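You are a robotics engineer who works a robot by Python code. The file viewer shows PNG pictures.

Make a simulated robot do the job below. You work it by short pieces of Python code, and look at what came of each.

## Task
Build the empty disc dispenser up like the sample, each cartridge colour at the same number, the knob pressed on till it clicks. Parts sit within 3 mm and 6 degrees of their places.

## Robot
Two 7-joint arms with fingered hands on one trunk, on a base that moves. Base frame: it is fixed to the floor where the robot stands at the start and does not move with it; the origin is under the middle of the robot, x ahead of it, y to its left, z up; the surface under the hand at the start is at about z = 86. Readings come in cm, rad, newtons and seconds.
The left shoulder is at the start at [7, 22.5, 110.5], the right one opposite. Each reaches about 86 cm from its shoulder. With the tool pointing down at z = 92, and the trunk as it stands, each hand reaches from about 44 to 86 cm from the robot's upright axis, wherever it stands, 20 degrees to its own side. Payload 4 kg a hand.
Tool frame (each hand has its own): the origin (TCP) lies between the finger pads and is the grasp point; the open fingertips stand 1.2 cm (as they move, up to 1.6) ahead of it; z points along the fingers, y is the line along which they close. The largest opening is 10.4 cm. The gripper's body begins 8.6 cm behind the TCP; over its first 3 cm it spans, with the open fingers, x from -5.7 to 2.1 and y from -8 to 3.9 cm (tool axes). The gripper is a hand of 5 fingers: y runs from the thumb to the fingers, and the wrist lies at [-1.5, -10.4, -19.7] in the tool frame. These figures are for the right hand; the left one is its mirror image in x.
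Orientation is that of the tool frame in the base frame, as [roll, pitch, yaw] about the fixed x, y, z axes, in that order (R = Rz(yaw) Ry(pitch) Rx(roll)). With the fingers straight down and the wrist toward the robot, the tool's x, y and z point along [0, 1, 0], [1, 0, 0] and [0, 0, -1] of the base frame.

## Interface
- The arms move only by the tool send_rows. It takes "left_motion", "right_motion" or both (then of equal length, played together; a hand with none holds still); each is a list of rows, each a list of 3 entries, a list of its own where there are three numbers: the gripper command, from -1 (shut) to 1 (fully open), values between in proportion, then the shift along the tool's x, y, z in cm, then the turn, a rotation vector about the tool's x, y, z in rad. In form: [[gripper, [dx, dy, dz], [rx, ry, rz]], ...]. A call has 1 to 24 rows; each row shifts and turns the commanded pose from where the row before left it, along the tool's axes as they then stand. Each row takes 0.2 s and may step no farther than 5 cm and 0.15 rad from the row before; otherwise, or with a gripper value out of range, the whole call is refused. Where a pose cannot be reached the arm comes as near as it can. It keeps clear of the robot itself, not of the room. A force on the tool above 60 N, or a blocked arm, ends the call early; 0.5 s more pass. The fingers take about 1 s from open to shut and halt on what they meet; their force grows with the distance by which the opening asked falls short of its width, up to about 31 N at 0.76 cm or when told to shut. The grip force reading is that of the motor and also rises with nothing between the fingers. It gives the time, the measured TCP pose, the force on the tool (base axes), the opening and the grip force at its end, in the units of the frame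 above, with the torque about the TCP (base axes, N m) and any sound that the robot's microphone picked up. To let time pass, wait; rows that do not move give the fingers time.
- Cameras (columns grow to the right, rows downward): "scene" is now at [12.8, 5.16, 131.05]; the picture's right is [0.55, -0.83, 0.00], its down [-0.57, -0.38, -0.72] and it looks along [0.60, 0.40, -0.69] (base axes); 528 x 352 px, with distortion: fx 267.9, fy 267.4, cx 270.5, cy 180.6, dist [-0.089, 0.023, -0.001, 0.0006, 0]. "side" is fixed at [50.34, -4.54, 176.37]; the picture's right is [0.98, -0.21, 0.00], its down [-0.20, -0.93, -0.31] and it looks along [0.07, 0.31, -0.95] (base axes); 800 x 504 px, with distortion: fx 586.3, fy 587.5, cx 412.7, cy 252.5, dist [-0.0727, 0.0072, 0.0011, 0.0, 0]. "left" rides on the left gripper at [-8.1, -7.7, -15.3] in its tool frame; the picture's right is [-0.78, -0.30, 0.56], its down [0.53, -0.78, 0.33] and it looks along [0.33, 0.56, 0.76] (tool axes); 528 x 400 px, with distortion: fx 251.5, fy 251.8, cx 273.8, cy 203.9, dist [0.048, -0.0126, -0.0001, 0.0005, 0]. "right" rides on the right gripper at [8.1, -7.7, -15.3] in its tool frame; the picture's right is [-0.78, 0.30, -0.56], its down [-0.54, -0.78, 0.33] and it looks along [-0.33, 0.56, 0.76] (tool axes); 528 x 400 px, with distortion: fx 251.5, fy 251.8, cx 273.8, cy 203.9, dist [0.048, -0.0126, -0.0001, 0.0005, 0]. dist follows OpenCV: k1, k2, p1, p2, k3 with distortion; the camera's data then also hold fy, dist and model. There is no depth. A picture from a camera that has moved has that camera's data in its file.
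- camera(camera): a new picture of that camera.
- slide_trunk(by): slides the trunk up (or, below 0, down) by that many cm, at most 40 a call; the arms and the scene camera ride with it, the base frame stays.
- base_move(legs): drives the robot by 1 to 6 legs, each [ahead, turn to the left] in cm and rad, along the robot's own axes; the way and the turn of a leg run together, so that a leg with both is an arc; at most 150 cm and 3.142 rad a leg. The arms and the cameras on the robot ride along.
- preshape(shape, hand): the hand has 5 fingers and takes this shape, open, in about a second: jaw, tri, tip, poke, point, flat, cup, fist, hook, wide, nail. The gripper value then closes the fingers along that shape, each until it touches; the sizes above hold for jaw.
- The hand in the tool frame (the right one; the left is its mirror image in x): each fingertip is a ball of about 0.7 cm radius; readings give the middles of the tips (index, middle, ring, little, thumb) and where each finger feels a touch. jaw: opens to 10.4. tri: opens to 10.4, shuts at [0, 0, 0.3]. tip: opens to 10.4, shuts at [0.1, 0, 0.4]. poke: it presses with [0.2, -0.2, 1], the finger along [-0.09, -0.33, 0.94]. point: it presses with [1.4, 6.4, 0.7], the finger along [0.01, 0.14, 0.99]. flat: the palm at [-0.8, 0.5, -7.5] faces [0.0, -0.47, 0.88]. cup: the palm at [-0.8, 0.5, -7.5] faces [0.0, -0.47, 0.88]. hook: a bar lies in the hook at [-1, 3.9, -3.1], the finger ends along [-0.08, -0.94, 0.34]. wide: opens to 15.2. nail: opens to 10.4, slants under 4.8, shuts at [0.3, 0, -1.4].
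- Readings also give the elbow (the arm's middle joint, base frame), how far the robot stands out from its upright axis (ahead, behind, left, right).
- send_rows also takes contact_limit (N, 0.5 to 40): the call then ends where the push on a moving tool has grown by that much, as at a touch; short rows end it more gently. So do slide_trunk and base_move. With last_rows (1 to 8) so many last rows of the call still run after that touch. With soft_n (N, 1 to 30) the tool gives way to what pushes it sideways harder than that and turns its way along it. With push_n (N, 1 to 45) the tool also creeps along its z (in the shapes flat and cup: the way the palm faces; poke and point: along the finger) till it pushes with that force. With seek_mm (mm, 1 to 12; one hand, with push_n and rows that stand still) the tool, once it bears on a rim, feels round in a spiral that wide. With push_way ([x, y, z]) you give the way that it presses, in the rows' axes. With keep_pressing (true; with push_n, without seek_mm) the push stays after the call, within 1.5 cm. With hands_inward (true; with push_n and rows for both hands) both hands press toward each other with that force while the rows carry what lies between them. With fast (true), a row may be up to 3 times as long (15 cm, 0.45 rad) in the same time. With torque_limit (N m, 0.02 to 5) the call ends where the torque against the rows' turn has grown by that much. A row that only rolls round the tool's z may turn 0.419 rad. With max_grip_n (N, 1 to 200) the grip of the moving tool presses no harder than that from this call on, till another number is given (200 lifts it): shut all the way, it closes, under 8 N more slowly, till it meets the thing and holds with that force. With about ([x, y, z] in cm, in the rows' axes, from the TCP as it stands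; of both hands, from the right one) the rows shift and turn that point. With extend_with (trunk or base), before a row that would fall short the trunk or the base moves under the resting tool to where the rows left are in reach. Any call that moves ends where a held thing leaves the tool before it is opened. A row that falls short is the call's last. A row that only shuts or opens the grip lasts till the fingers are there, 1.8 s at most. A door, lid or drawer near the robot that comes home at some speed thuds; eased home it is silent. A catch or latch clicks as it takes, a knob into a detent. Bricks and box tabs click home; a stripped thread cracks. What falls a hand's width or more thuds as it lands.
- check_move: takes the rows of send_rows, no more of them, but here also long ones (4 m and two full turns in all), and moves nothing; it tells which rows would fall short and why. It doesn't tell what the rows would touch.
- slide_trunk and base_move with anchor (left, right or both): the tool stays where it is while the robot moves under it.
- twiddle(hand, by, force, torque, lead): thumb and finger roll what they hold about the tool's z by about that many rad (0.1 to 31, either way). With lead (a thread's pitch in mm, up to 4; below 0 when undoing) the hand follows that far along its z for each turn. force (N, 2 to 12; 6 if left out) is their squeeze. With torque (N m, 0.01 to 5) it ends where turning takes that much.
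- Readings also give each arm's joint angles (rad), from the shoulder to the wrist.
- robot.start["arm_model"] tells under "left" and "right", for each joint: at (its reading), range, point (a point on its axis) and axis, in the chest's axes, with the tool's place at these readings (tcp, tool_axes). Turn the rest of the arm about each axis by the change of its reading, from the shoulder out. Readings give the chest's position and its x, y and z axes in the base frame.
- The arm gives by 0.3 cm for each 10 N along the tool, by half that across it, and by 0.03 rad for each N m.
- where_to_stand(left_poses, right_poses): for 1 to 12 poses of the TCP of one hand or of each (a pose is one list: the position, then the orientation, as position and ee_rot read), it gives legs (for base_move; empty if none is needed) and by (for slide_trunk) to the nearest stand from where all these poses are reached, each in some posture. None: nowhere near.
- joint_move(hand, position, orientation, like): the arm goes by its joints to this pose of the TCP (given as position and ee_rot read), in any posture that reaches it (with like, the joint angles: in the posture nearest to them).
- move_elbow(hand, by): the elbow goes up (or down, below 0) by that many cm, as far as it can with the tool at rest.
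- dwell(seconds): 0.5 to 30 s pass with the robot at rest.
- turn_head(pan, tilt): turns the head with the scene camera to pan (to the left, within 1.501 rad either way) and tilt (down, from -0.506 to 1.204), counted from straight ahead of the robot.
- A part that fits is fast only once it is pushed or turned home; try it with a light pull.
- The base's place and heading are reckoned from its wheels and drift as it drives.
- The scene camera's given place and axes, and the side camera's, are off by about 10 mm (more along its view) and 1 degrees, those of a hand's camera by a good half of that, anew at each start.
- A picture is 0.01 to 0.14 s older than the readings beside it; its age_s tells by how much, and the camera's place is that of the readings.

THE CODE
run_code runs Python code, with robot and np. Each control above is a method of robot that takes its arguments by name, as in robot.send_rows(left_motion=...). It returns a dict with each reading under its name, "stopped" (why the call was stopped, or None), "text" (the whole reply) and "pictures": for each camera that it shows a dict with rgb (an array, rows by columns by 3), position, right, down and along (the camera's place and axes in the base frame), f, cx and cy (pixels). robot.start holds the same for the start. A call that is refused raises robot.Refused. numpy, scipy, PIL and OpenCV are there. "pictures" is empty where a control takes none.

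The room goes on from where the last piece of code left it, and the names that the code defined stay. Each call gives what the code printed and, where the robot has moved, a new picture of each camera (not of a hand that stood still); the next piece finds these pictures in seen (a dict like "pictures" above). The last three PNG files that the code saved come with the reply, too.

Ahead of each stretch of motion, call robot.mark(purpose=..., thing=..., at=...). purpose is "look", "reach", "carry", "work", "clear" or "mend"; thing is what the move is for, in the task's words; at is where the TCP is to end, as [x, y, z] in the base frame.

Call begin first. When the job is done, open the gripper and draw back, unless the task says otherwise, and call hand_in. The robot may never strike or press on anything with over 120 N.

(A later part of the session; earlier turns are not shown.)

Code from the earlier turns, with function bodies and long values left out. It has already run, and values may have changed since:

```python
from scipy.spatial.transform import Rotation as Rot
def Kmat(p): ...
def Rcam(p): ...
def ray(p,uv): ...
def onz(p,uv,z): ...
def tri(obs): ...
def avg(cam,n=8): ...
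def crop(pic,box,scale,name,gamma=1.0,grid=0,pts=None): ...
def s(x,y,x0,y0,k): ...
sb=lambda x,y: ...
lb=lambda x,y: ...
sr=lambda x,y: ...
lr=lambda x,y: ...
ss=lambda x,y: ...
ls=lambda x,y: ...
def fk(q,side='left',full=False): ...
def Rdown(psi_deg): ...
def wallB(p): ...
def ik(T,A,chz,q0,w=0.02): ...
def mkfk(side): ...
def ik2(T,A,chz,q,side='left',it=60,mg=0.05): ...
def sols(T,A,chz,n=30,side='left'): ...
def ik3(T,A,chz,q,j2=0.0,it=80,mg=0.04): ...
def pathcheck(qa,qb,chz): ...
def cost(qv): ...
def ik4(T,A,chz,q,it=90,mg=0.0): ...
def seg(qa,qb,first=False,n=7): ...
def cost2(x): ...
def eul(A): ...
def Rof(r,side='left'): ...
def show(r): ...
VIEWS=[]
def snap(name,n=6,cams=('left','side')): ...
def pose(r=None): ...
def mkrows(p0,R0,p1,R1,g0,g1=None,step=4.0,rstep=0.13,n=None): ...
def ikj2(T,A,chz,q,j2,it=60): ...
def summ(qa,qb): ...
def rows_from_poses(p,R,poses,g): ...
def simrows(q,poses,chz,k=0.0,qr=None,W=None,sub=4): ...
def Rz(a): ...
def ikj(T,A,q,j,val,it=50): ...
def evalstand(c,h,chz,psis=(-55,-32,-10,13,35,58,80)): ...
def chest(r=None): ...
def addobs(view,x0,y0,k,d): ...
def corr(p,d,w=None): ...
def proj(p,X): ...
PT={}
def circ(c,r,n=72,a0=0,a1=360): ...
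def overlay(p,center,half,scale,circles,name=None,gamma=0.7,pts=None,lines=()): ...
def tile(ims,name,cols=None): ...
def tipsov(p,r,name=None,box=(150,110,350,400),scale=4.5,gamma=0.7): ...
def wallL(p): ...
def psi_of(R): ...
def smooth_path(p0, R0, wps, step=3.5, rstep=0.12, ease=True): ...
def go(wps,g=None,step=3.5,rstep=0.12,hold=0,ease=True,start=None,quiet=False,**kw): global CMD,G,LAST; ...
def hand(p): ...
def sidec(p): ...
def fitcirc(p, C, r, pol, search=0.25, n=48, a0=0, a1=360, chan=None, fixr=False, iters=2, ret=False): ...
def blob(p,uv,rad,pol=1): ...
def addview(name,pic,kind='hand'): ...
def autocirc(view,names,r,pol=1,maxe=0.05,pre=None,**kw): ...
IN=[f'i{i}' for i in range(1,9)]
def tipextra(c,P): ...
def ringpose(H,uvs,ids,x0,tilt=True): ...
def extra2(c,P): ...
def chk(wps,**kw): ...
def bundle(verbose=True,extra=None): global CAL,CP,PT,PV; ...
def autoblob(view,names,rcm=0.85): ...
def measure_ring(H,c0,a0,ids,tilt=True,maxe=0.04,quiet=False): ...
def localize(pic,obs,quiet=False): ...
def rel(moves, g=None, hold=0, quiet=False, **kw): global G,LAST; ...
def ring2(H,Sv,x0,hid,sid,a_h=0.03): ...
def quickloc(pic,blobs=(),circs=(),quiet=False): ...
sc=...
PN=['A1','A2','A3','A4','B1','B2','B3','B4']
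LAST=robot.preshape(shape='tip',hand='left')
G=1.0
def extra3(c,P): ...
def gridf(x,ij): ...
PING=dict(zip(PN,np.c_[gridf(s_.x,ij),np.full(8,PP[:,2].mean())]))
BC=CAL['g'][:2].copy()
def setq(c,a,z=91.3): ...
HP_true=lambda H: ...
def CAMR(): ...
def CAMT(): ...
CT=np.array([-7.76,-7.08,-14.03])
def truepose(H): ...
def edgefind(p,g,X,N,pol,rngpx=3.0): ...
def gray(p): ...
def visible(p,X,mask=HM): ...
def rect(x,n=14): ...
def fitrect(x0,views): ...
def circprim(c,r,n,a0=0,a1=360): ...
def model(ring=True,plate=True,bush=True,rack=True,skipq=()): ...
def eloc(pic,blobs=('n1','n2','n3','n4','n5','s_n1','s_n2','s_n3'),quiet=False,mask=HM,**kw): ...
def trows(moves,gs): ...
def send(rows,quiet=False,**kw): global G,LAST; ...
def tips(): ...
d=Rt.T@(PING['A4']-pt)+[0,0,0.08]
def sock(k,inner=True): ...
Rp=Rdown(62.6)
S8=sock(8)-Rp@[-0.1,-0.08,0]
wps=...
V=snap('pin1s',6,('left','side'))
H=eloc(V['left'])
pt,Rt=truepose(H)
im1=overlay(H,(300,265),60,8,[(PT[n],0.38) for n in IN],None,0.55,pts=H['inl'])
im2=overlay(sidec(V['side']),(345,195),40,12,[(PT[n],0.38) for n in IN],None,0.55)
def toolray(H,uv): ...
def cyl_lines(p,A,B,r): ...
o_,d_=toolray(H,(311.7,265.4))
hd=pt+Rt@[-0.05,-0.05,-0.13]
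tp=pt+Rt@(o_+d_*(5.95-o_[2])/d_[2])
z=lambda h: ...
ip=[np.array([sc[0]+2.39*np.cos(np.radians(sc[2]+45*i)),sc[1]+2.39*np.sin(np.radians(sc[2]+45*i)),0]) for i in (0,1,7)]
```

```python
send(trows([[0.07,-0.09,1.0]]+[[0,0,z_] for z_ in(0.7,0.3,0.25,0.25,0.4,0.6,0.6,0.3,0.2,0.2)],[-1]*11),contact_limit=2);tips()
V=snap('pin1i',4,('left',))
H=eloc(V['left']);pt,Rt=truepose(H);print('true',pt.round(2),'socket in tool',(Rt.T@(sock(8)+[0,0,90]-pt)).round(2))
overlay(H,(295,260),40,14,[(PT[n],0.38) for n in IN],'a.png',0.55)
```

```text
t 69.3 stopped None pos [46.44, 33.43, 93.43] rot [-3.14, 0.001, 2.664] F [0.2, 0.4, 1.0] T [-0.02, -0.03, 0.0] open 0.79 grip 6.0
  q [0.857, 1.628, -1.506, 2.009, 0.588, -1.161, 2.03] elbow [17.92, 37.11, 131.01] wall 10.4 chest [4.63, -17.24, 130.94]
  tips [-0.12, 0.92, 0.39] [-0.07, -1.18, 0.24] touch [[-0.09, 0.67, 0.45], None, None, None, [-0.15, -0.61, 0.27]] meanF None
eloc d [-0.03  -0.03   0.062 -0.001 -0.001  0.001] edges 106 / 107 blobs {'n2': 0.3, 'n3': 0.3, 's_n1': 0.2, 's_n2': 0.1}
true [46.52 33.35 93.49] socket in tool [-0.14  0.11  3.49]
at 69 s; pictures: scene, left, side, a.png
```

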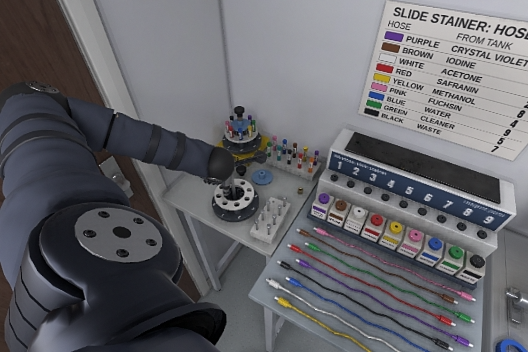

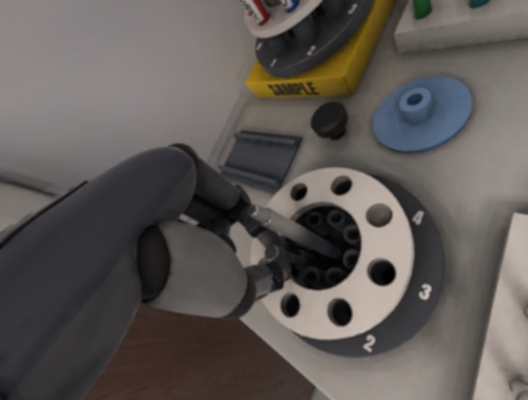

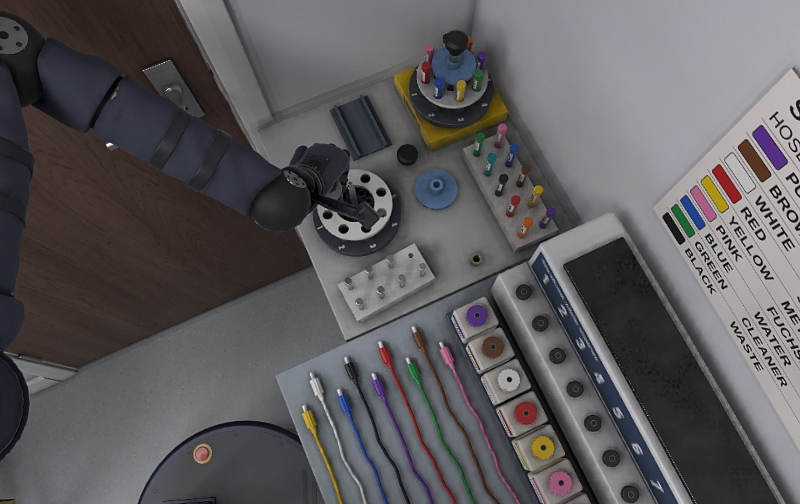

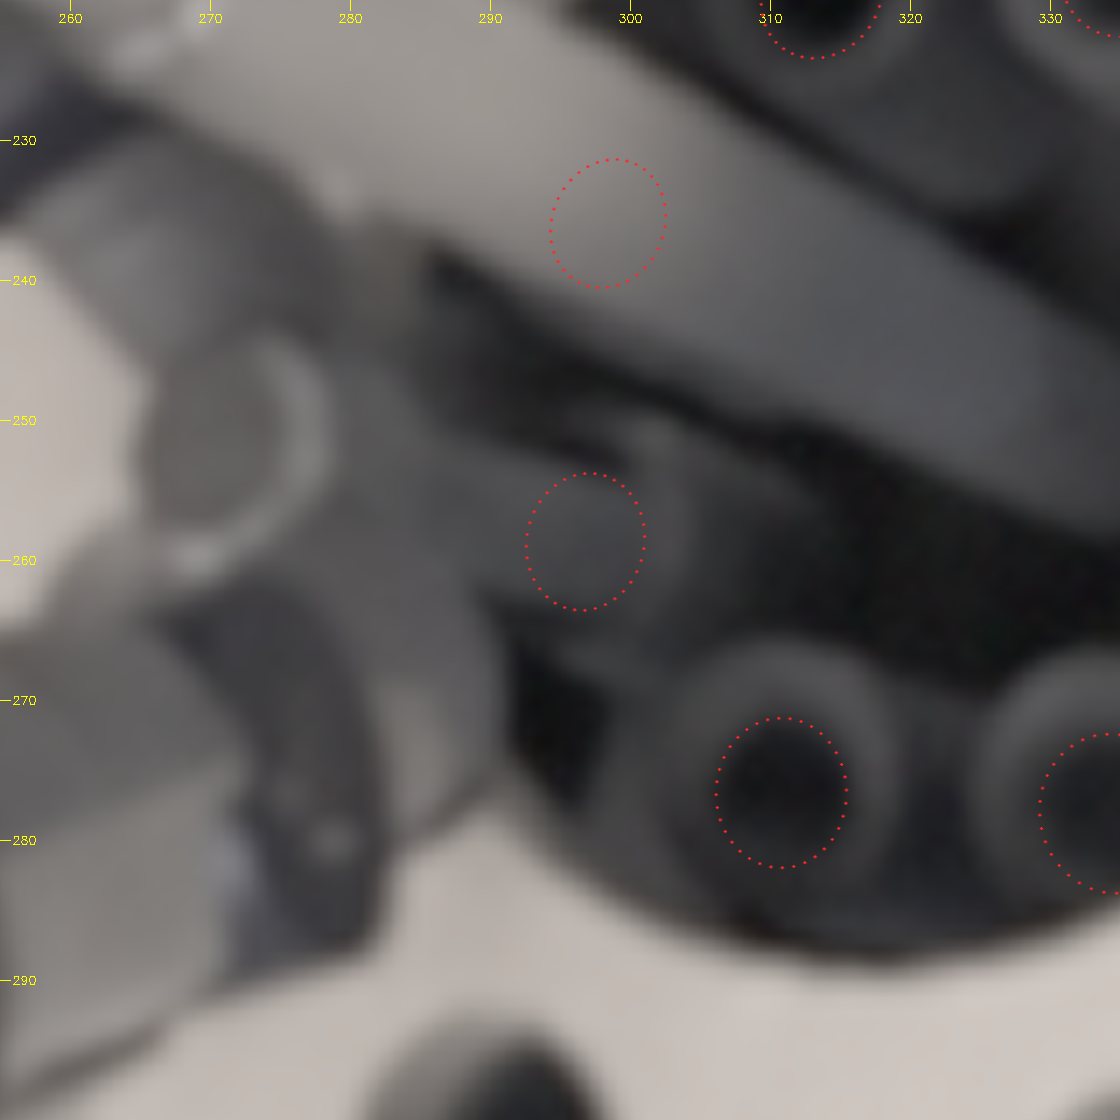

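```python
EST=[pt+[0.04,0.06,-0.1],Rt.copy()]
LOG=[]
def move(wps,gs=None,step=3.2,rstep=0.12,ease=True,quiet=True,hold=0,**kw):
    # gs: gripper value at each waypoint (None keeps it)
    global LAST,G
    rows=[];p,R=EST;g=G
    for i,w in enumerate(wps):
        ps=smooth_path(p,R,[w],step,rstep,ease and i==len(wps)-1);g1=g if gs is None or gs[i] is None else gs[i]
        rows+=rows_from_poses(p,R,ps,np.linspace(g,g1,len(ps)+1)[1:]);p,R,g=np.array(w[0],float),w[1],g1
    rows+=[[float(g),[0,0,0],[0,0,0]]]*hold
    assert len(rows)<=24,len(rows)
    LAST=robot.send_rows(left_motion=rows,**kw);G=g
    EST[0],EST[1]=p,R
    pr,Rr=pose();dev=np.linalg.norm(pr-p)
    if LAST['stopped'] or dev>0.6: print('!! stopped',LAST['stopped'],'dev',(pr-p).round(2));EST[0],EST[1]=pr,Rr
    if not quiet or LAST['stopped']:show(LAST)
    if wallL(LAST['left_elbow'])<8:print('!! elbow near wall',LAST['left_elbow'])
    return not(LAST['stopped'] or dev>0.6)
def reach_ok(wps):
    p,R=EST;t=robot.check_move(left_motion=rows_from_poses(p,R,[(np.array(a,float),b) for a,b in wps],G))['text'].split('\n')[0]
    if not t.startswith('every'):print('!!',t)
    return t.startswith('every')
def look(name,gain=0.6,n=4,cams=('left',),**kw):
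    global V,H,pt,Rt
    V=snap(name,n,cams);H=eloc(V['left'],**kw);pt,Rt=truepose(H);e=pt-EST[0];w=Rot.from_matrix(Rt@EST[1].T).as_rotvec()
    print(name,'true',pt.round(2),'true-est',e.round(2),np.degrees(w).round(2),'q',LAST['left_joint angles'],'wall',wallL(LAST['left_elbow']).round(1))
    LOG.append((name,pt,e));EST[0]=EST[0]+gain*e;EST[1]=Rot.from_rotvec(w*gain*0.5).as_matrix()@EST[1]
PINT=np.array([-0.1,-0.06,-0.1])   # pin top in the tool frame
ZC=100.5
def grip(force):
    send([[-1,[0,0,0],[0,0,0]]],quiet=True,max_grip_n=force);t=LAST.get('left_touch')
    print('  grip',LAST['left_opening'],LAST['left_finger_force'],t,LAST.get('left_mean force'))
    return t is not None and t[0] is not None and t[4] is not None
def route(a,b,clear=2.0):
    # via point so that the straight way a->b keeps off the post
    a,b=a[:2],b[:2];u=b-a;t=np.clip((BC-a)@u/(u@u),0,1);c=a+t*u;d=np.linalg.norm(c-BC)
    if d>=clear or t>=1:return []
    n=(c-BC)/d if d>0.05 else np.array([-u[1],u[0]])/np.linalg.norm(u)
    return [BC+n*2.9]
def fetch_pin(name,k,psi,release=True):
    Rp=Rdown(psi);Tg=PING[name]-Rp@PINT;p,R=EST
    if release:
        robot.mark(purpose='clear',thing='pin',at=[p[0],p[1],ZC])
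        send([[-0.72,[0,0,0],[0,0,0]],[-0.66,[0,0,0],[0,0,0]]],quiet=True)
        if not move([(p+[0,0,1.2],R),(np.r_[p[:2],ZC-0.3],R)],ease=False):return False
    p,R=EST
    robot.mark(purpose='reach',thing='next pin',at=Tg.tolist())
    mid=np.r_[p[:2]+(Tg[:2]-p[:2])*0.62,ZC];Rm=Rdown(psi_of(R)+(psi-psi_of(R))*0.75)
    wps=[(mid,Rm),(Tg+[0,0,3.2],Rp),(Tg+[0,0,1.3],Rp),(Tg,Rp)]
    if not reach_ok(wps) or not move(wps,[-0.58,None,None,None]):return False
    look(name+'g',0.5);e=Rt.T@(PING[name]-pt)-PINT;print('  pin offset',e.round(2))
    if abs(e[0])>0.16 or abs(e[1])>0.25 or abs(e[2])>0.25:
        move([(EST[0]+0.7*(Rt@e),EST[1])],hold=1);look(name+'g2',0.5);e=Rt.T@(PING[name]-pt)-PINT;print('  pin offset',e.round(2))
    global PINZ
    PINZ=e[2]+PINT[2]
    if not grip(6):return False
    Ts=sock(k)-Rp@[-0.12,-0.04,0];p,R=EST
    robot.mark(purpose='carry',thing=f'pin into inner socket {k}',at=[Ts[0],Ts[1],95])
    u=(Ts[:2]-p[:2]);u/=np.linalg.norm(u)
    wps=[(p+[0,0,1],R),(p+[0,0,3.2],R),(np.r_[p[:2]+0.5*u,98.9],Rp),(np.r_[p[:2]+3*u,ZC],Rp)]+[(np.r_[v_,ZC],Rp) for v_ in route(p,Ts)]+[(Ts+[0,0,ZC-0.2],Rp),(Ts+[0,0,97.6],Rp)]
    if not reach_ok(wps) or not move(wps):return False
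    look(name+'s',0.7,6,('left','side'));print('  touch',LAST.get('left_touch'),'socket in tool',(Rt.T@(sock(k)+[0,0,90]-pt)).round(2))
    pinview(k);return True
def pinview(k,tipxy=(-0.12,-0.04)):
    hd=pt+Rt@[PINT[0],PINT[1],PINZ];tp=pt+Rt@[tipxy[0],tipxy[1],PINZ+6.0];Sv=sidec(V['side'])
    cs=[(hd,0.55),(tp,0.3),(PT[f'i{k}'],0.38)]
    tile([overlay(H,(297,260),36,13,cs,None,0.55,lines=cyl_lines(H,hd+(tp-hd)*0.25,tp,0.3)),overlay(Sv,tp+[0,0,2],24,19.5,cs,None,0.55,lines=cyl_lines(Sv,hd+(tp-hd)*0.25,tp,0.3))],'a.png')
print(fetch_pin('A1',1,62.6))
```

```text
eloc d [-0.089 -0.071  0.001 -0.     0.001 -0.   ] edges 133 / 157 blobs {'n3': 0.6, 'n4': 0.1, 's_n1': 0.4, 's_n2': 0.2}
A1g true [45.56 19.64 92.3 ] true-est [ 0.05  0.07 -0.11] [-0.02  0.   -0.06] q [0.92, 1.354, -1.585, 2.211, 0.524, -1.562, 2.293] wall 13.8
  pin offset [ 0.01 -0.09 -0.11]
  grip 0.53 3.1 [[0.0, 0.48, 0.43], None, None, None, [-0.05, -0.74, 0.34]] [-0.07, -0.2, 0.37]
eloc d [-0.002 -0.092 -0.168  0.001  0.    -0.   ] edges 121 / 130 blobs {'n2': 0.4, 'n3': 0.3, 'n4': 0.1, 's_n1': 0.5, 's_n2': 0.2, 's_n3': 0.3}
A1s true [46.24 31.61 97.63] true-est [-0.05 -0.06  0.03] [-0.05  0.04 -0.04] q [0.951, 1.682, -1.482, 2.121, 0.66, -1.267, 1.972] wall 9.8
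  touch [[0.05, 0.51, 0.5], None, None, None, [-0.04, -0.71, 0.3]] socket in tool [-0.14  0.05  7.63]
True
at 78 s; pictures: scene, left, side, a.png
```

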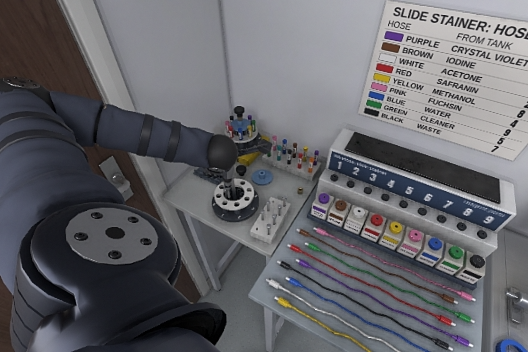

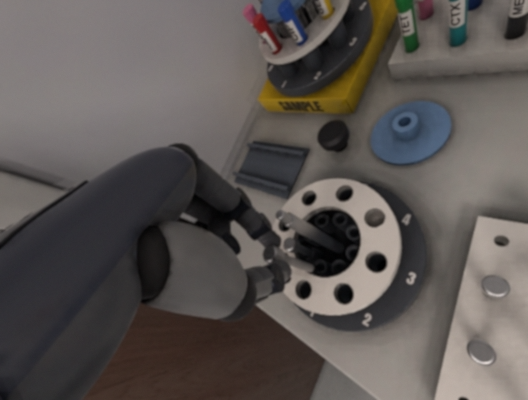

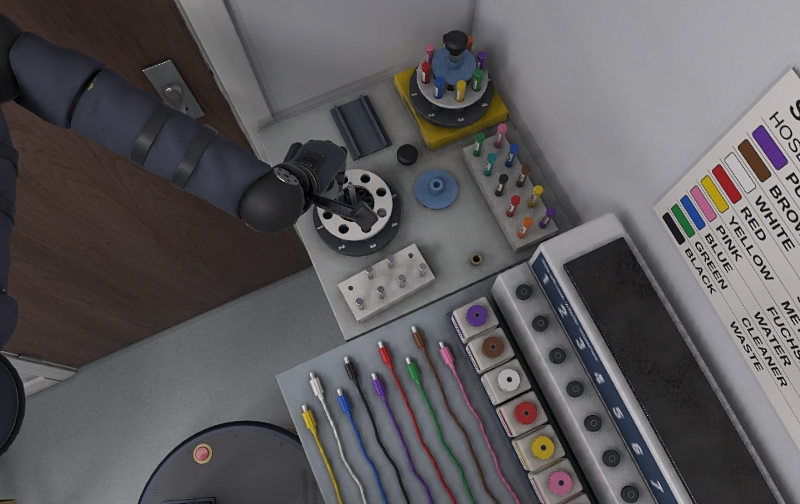

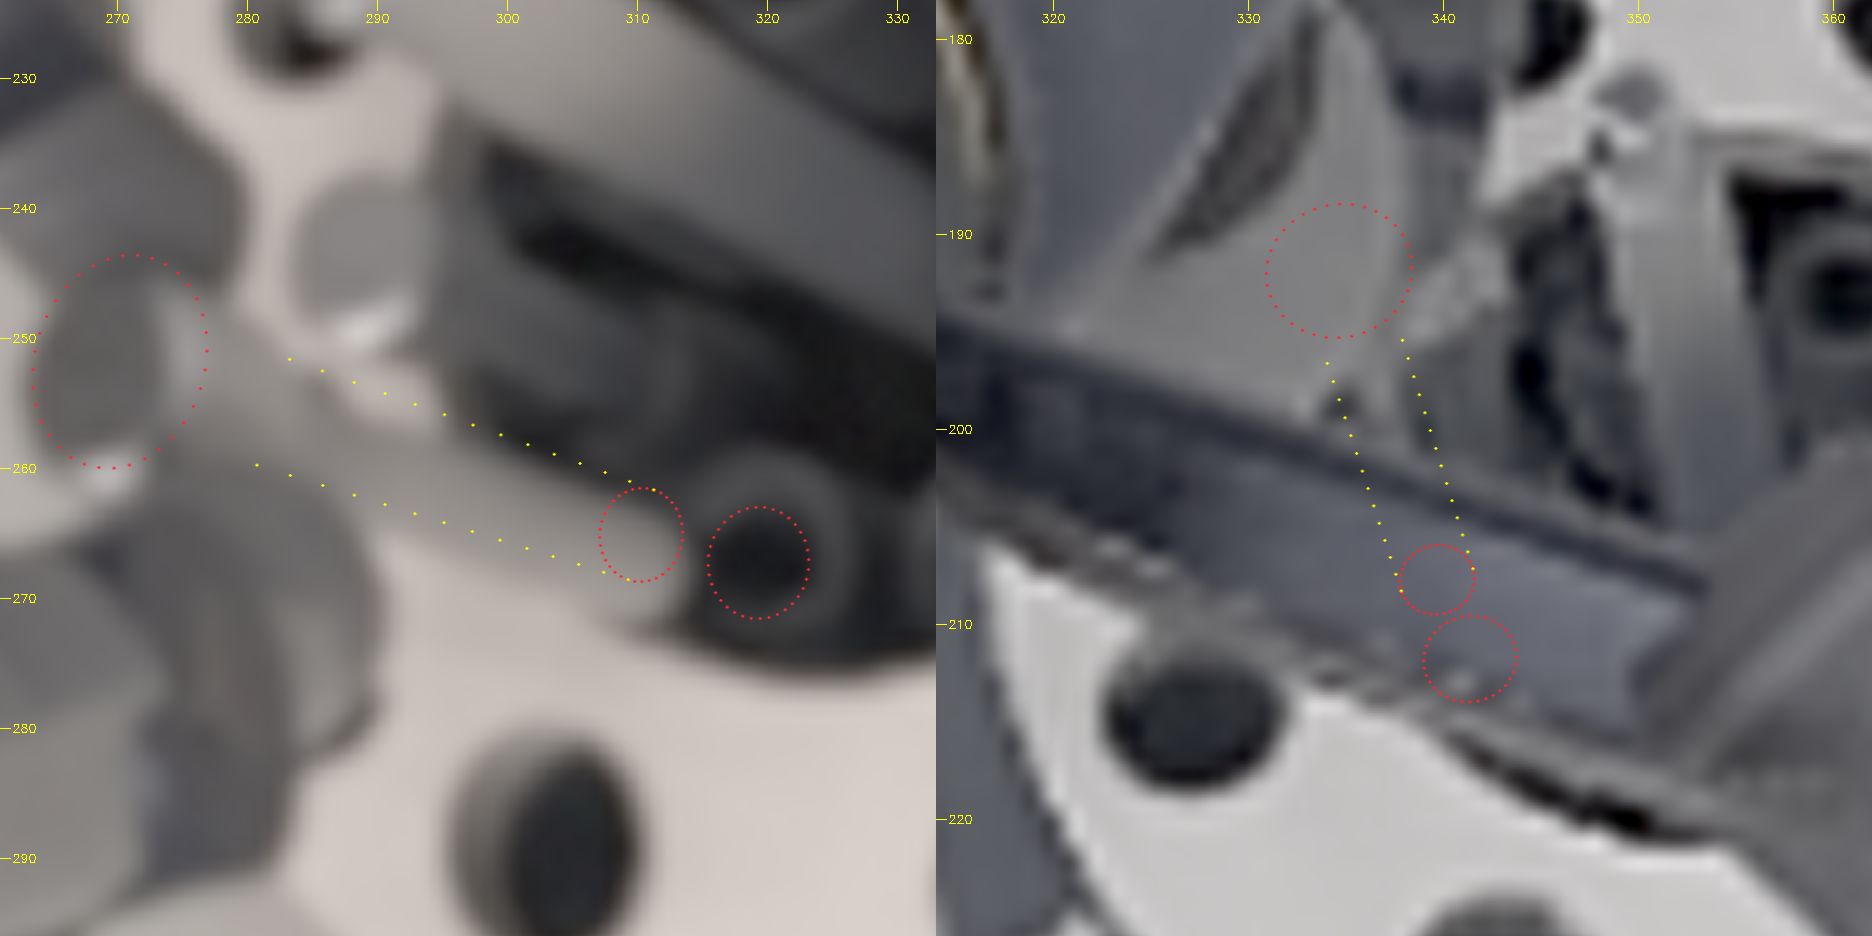

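```python
def insert_pin(k,tipuv,zend=94.85,dz=0.0):
    o_,d_=toolray(H,tipuv);zt=PINZ+6.0+dz;tip=o_+d_*(zt-o_[2])/d_[2];print('tip in tool',tip.round(2))
    p,R=EST;T=sock(k)-R@[tip[0],tip[1],0];zs=90.0+zt;print('shift',(T-p)[:2].round(2))
    wps=[(T+[0,0,zs+0.7],R),(T+[0,0,zs+0.2],R),(T+[0,0,zs-0.15],R),(T+[0,0,zs-0.5],R),(T+[0,0,zend],R)]
    ok=move(wps,step=0.9,ease=False,contact_limit=2)
    look(f'ins{k}',1.0 if not ok else 0.5);print('  depth',round(zs-pt[2],2),'F',LAST['left_wrist_force'],'socket in tool',(Rt.T@(sock(k)+[0,0,90]-pt)).round(2),LAST.get('left_touch'))
    overlay(H,(292,260),36,13,[(PT[f'i{k}'],0.38)],'b.png',0.55)
    return zs-pt[2]>0.6
o_,d_=toolray(H,(269.3,253));print('head',(o_+d_*(PINZ-o_[2])/d_[2]).round(2),PINZ)
print(insert_pin(1,(310.0,267.5)))
```

```text
head [-0.01 -0.11 -0.21] -0.21222195683503278
tip in tool [-0.02 -0.21  5.79]
shift [0.21 0.15]
eloc d [ 0.013 -0.021  0.039 -0.001 -0.001  0.001] edges 112 / 114 blobs {'n2': 0.3, 'n3': 0.4, 'n4': 0.1, 's_n1': 0.1, 's_n2': 0.1, 's_n3': 0.2}
ins1 true [46.41 31.83 94.84] true-est [-0.05  0.05 -0.01] [-0.02  0.06  0.03] q [0.909, 1.634, -1.517, 2.066, 0.606, -1.223, 2.026] wall 10.5
  depth 0.95 F [0.1, -0.7, 0.6] socket in tool [-0.09 -0.23  4.84] [[0.09, 0.63, 0.59], None, None, None, [0.09, -0.7, 0.34]]
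True
at 80 s; pictures: scene, left, side, b.png
```

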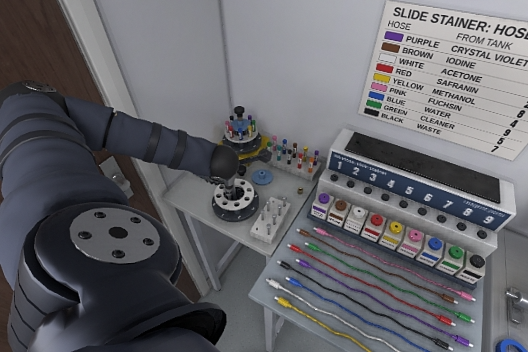

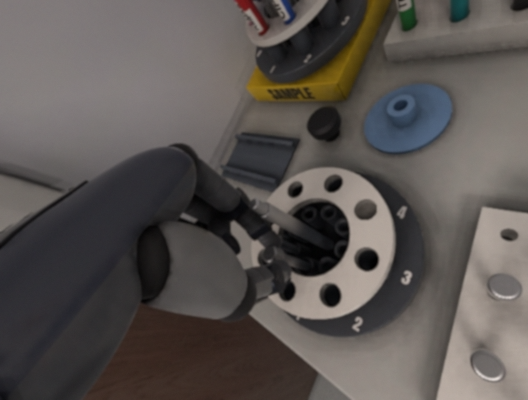

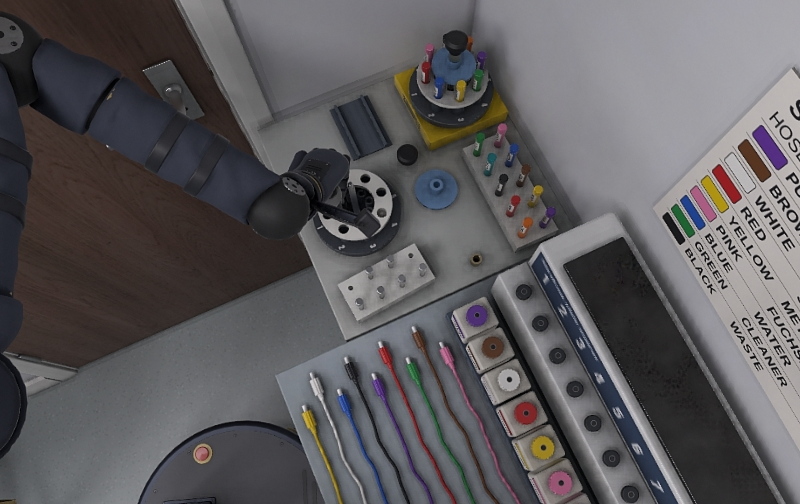

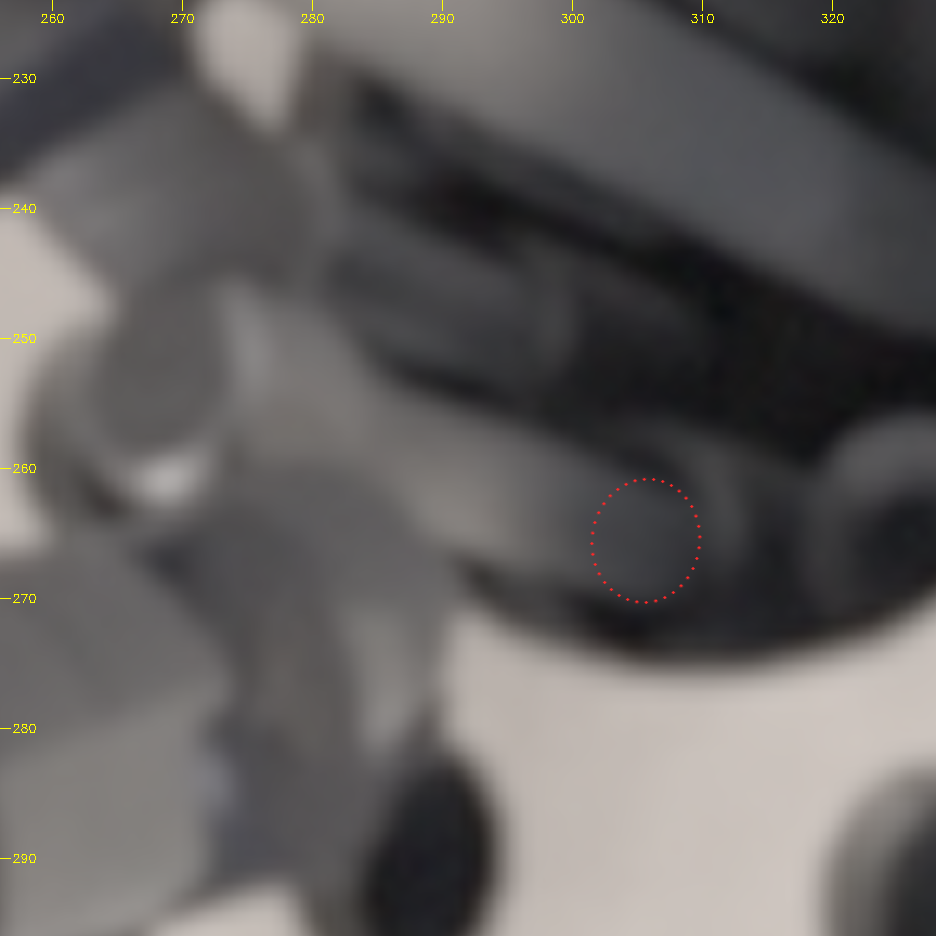

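```python
print(fetch_pin('B4',5,62.6))
def baseview(name='b.png'):
    cs=[(sock(k)+[0,0,93.63],0.55) for k in range(1,9)]
    Sv=sidec(VIEWS[-2]['side']) if 'side' in VIEWS[-2] else sidec(V['side'])
    tile([overlay(H,np.r_[BC,92],62,7.5,cs,None,0.65),overlay(Sv,np.r_[BC,92],42,11,cs,None,0.65)],name)
baseview()
```

```text
eloc d [-0.051 -0.073  0.056 -0.     0.    -0.001] edges 62 / 69 blobs {'s_n2': 0.4, 's_n3': 0.3}
B4g true [56.71 19.36 92.37] true-est [-0.04  0.03 -0.04] [-0.14 -0.01 -0.  ] q [0.977, 1.145, -1.447, 1.854, 0.62, -1.529, 2.073] wall 18.7
  pin offset [-0.05 -0.   -0.04]
  grip 0.26 5.3 [[-0.16, 0.56, 0.52], None, None, None, [-0.22, -0.47, 0.31]] [0.11, 0.09, 0.48]
eloc d [-0.025 -0.036 -0.034 -0.001 -0.001 -0.   ] edges 110 / 116 blobs {'n3': 0.2, 'n4': 0.1, 's_n1': 0.4, 's_n2': 0.1, 's_n3': 0.1}
B4s true [50.84 32.66 97.62] true-est [-0.11 -0.06  0.02] [-0.11 -0.06  0.01] q [0.953, 1.574, -1.414, 1.96, 0.707, -1.269, 1.883] wall 11.0
  touch [[-0.2, 0.56, 0.46], None, None, None, [-0.21, -0.58, 0.38]] socket in tool [-0.17  0.08  7.62]
True
at 89 s; pictures: scene, left, side, a.png, b.png
```

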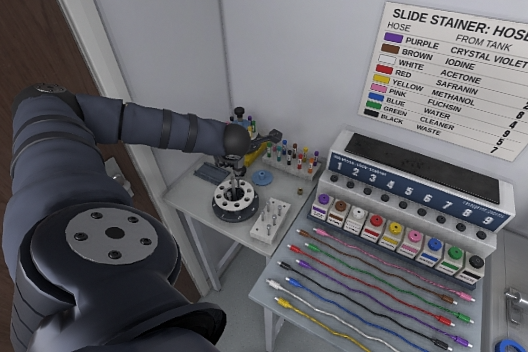

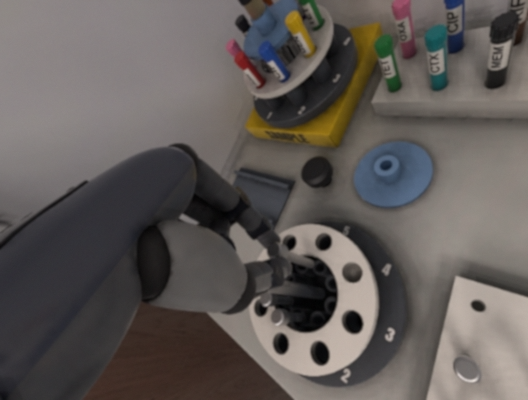

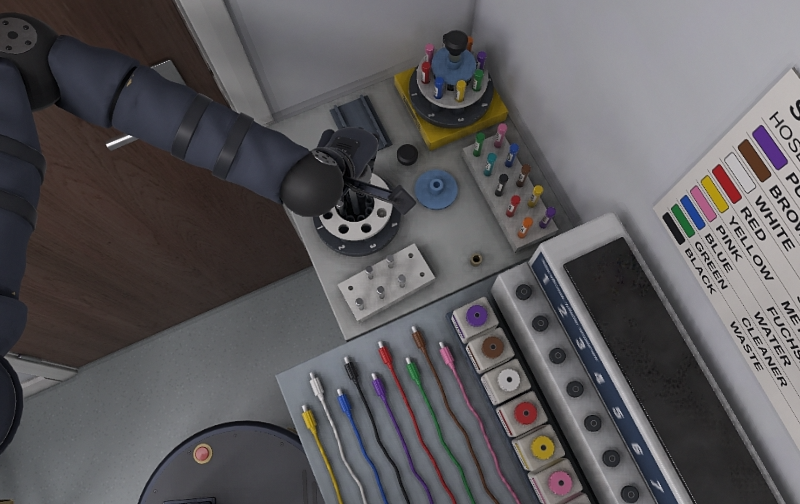

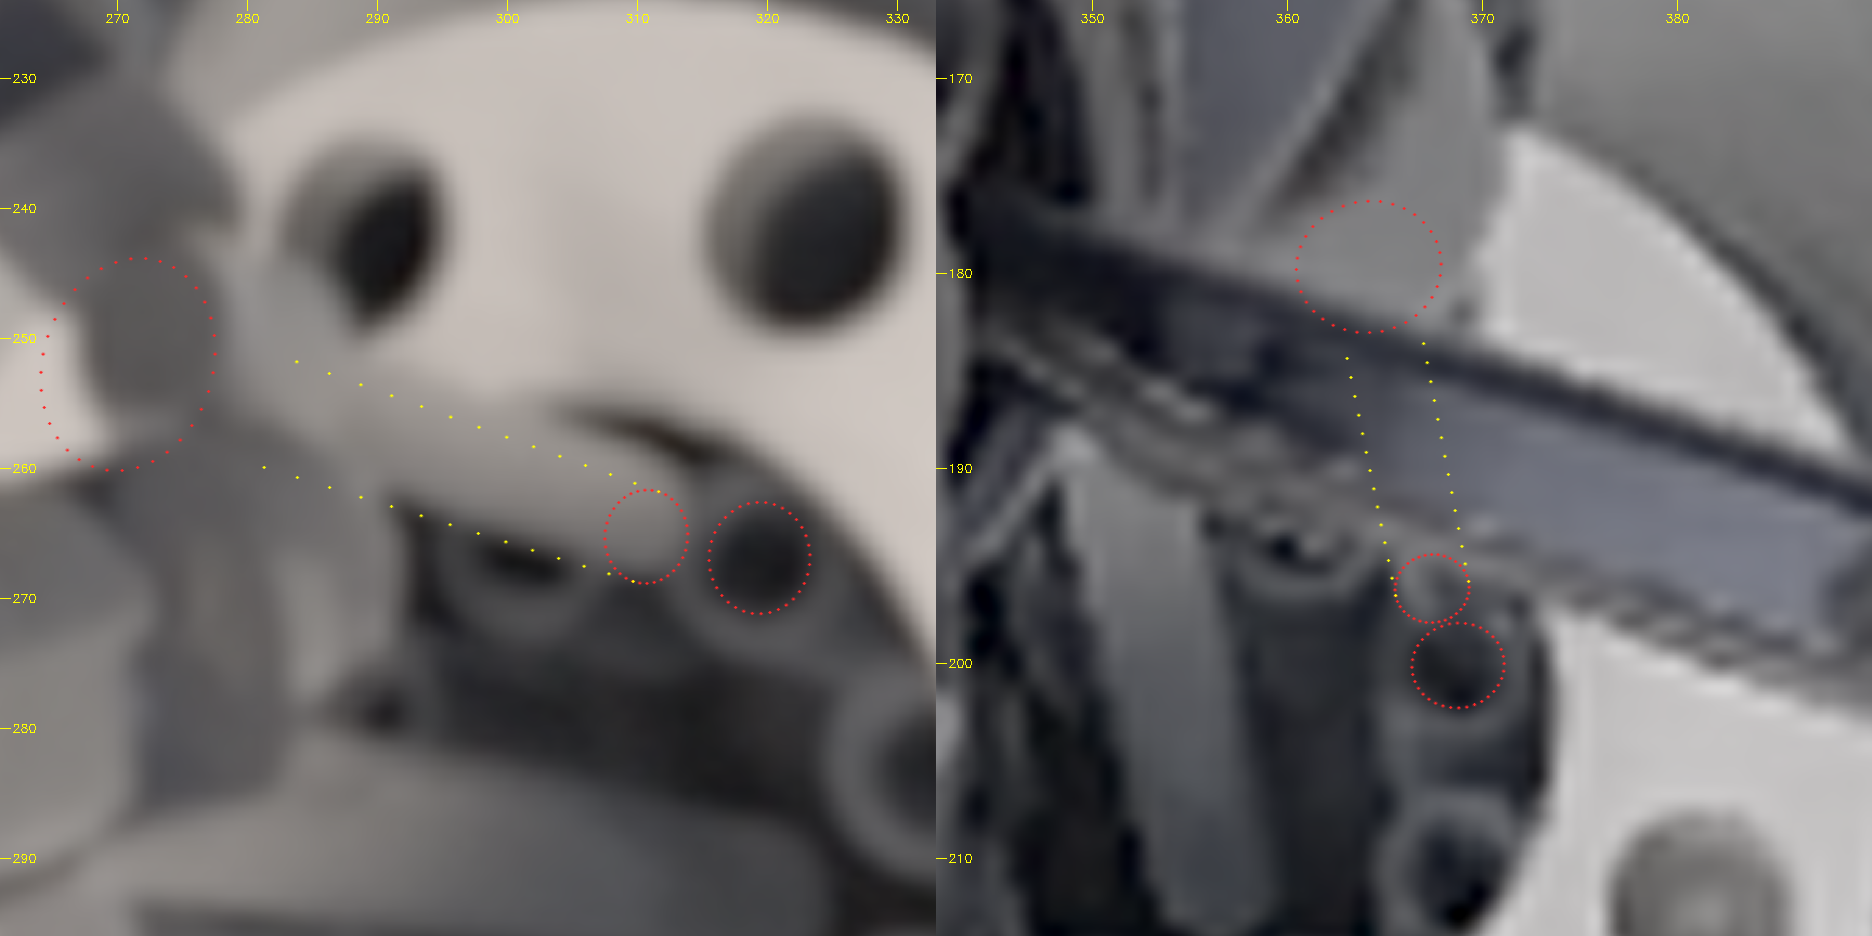

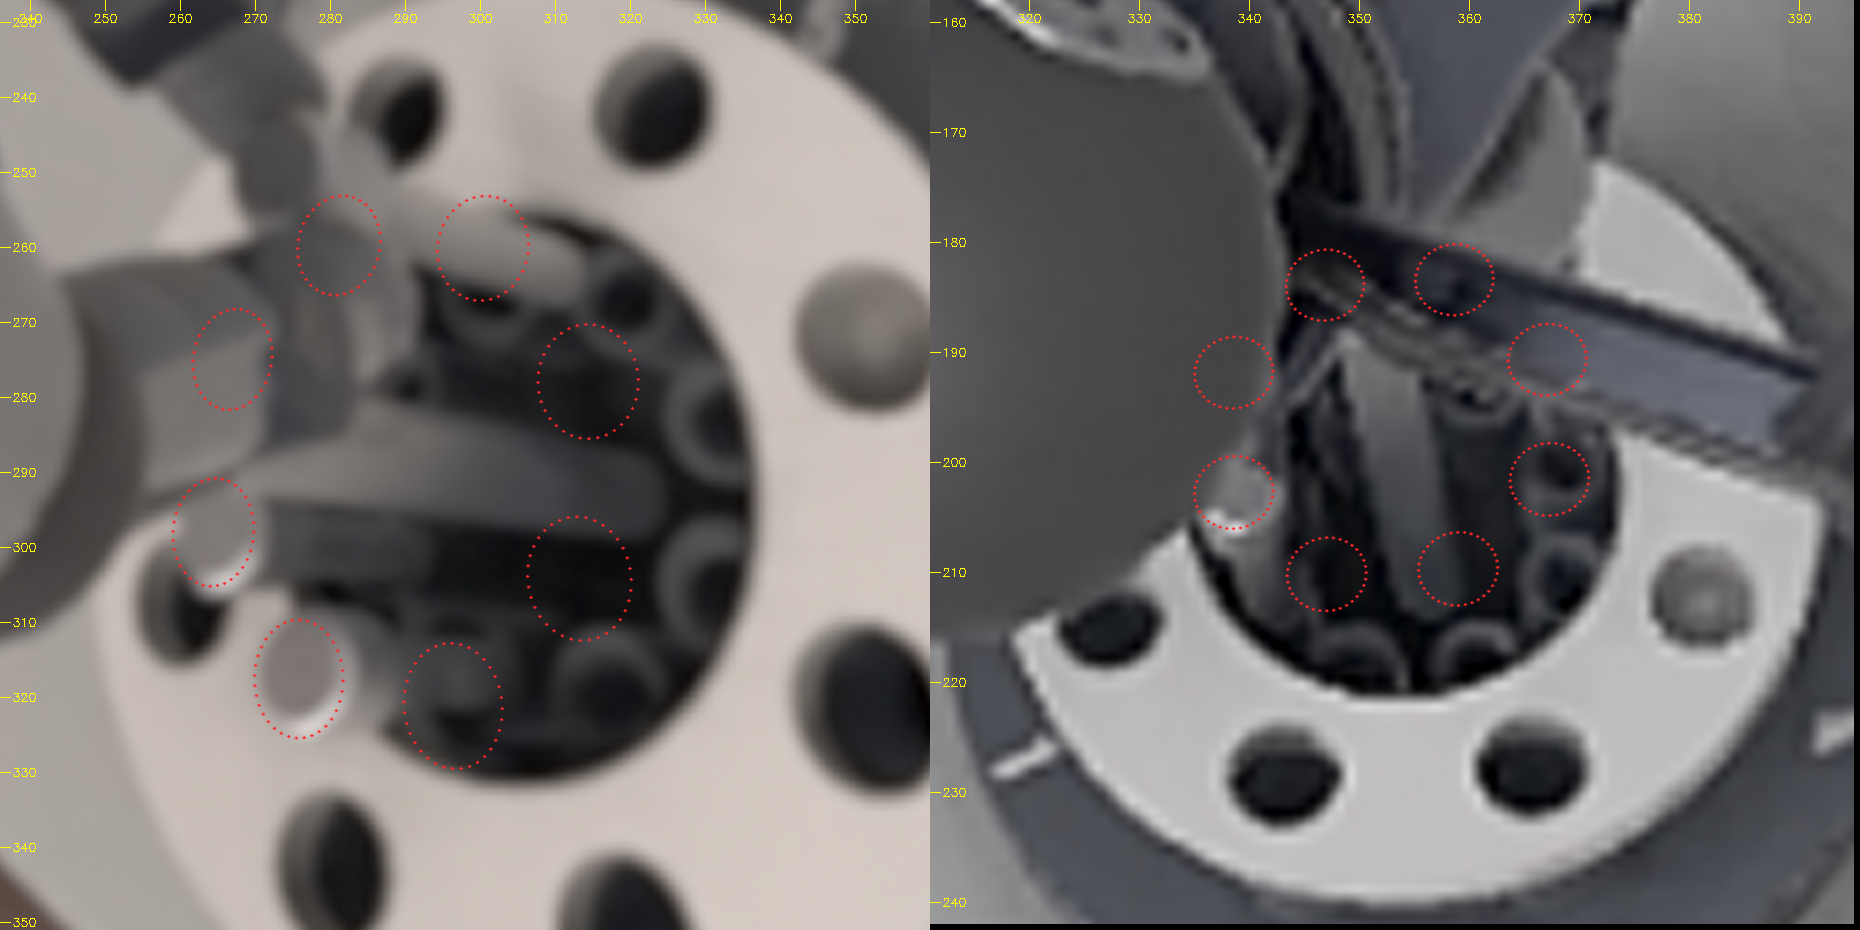

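```python
o_,d_=toolray(H,(273.3,250));print('head',(o_+d_*(PINZ-o_[2])/d_[2]).round(2),PINZ)
if insert_pin(5,(310.7,263.2),zend=94.7):
    print(fetch_pin('B3',7,17.6));baseview('c.png')
```

```text
head [-0.33 -0.04 -0.14] -0.13799947964703357
tip in tool [-0.19  0.11  5.86]
shift [-0.06 -0.06]
eloc d [-0.022 -0.03   0.059 -0.001 -0.     0.001] edges 107 / 107 blobs {'n3': 0.3, 'n4': 0.2, 's_n1': 0.3, 's_n2': 0.1, 's_n3': 0.2}
ins5 true [50.92 32.67 94.6 ] true-est [ 0.1   0.04 -0.1 ] [-0.04  0.13  0.01] q [0.906, 1.529, -1.443, 1.911, 0.656, -1.222, 1.936] wall 11.5
  depth 1.26 F [-0.2, 0.3, -0.5] socket in tool [-0.13  0.04  4.6 ] [[-0.2, 0.61, 0.47], None, None, None, [-0.25, -0.65, 0.39]]
eloc d [ 0.135 -0.012 -0.045  0.     0.001 -0.001] edges 82 / 88 blobs {'n2': 0.2}
B3g true [53.4  18.4  92.35] true-est [-0.05  0.11 -0.06] [0.46 0.25 0.07] q [0.935, 1.414, -1.543, 2.049, 0.433, -0.955, 1.55] wall 13.1
  pin offset [-0.11  0.01 -0.06]
  grip 0.37 5.7 [[-0.11, 0.57, 0.52], None, None, None, [-0.14, -0.63, 0.25]] [-0.03, 0.09, 0.35]
eloc d [ 0.057 -0.019  0.    -0.001  0.002  0.   ] edges 151 / 167 blobs {'n2': 0.5, 's_n3': 0.1}
B3s true [48.16 34.4  97.55] true-est [-0.03 -0.17 -0.05] [ 0.07 -0.07  0.01] q [0.97, 1.833, -1.573, 1.944, 0.78, -0.511, 1.107] wall 9.1
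  touch [[-0.08, 0.49, 0.53], None, None, None, [-0.09, -0.54, 0.27]] socket in tool [0.03 0.02 7.55]
True
at 100 s; pictures: scene, left, side, b.png, a.png, c.png
```

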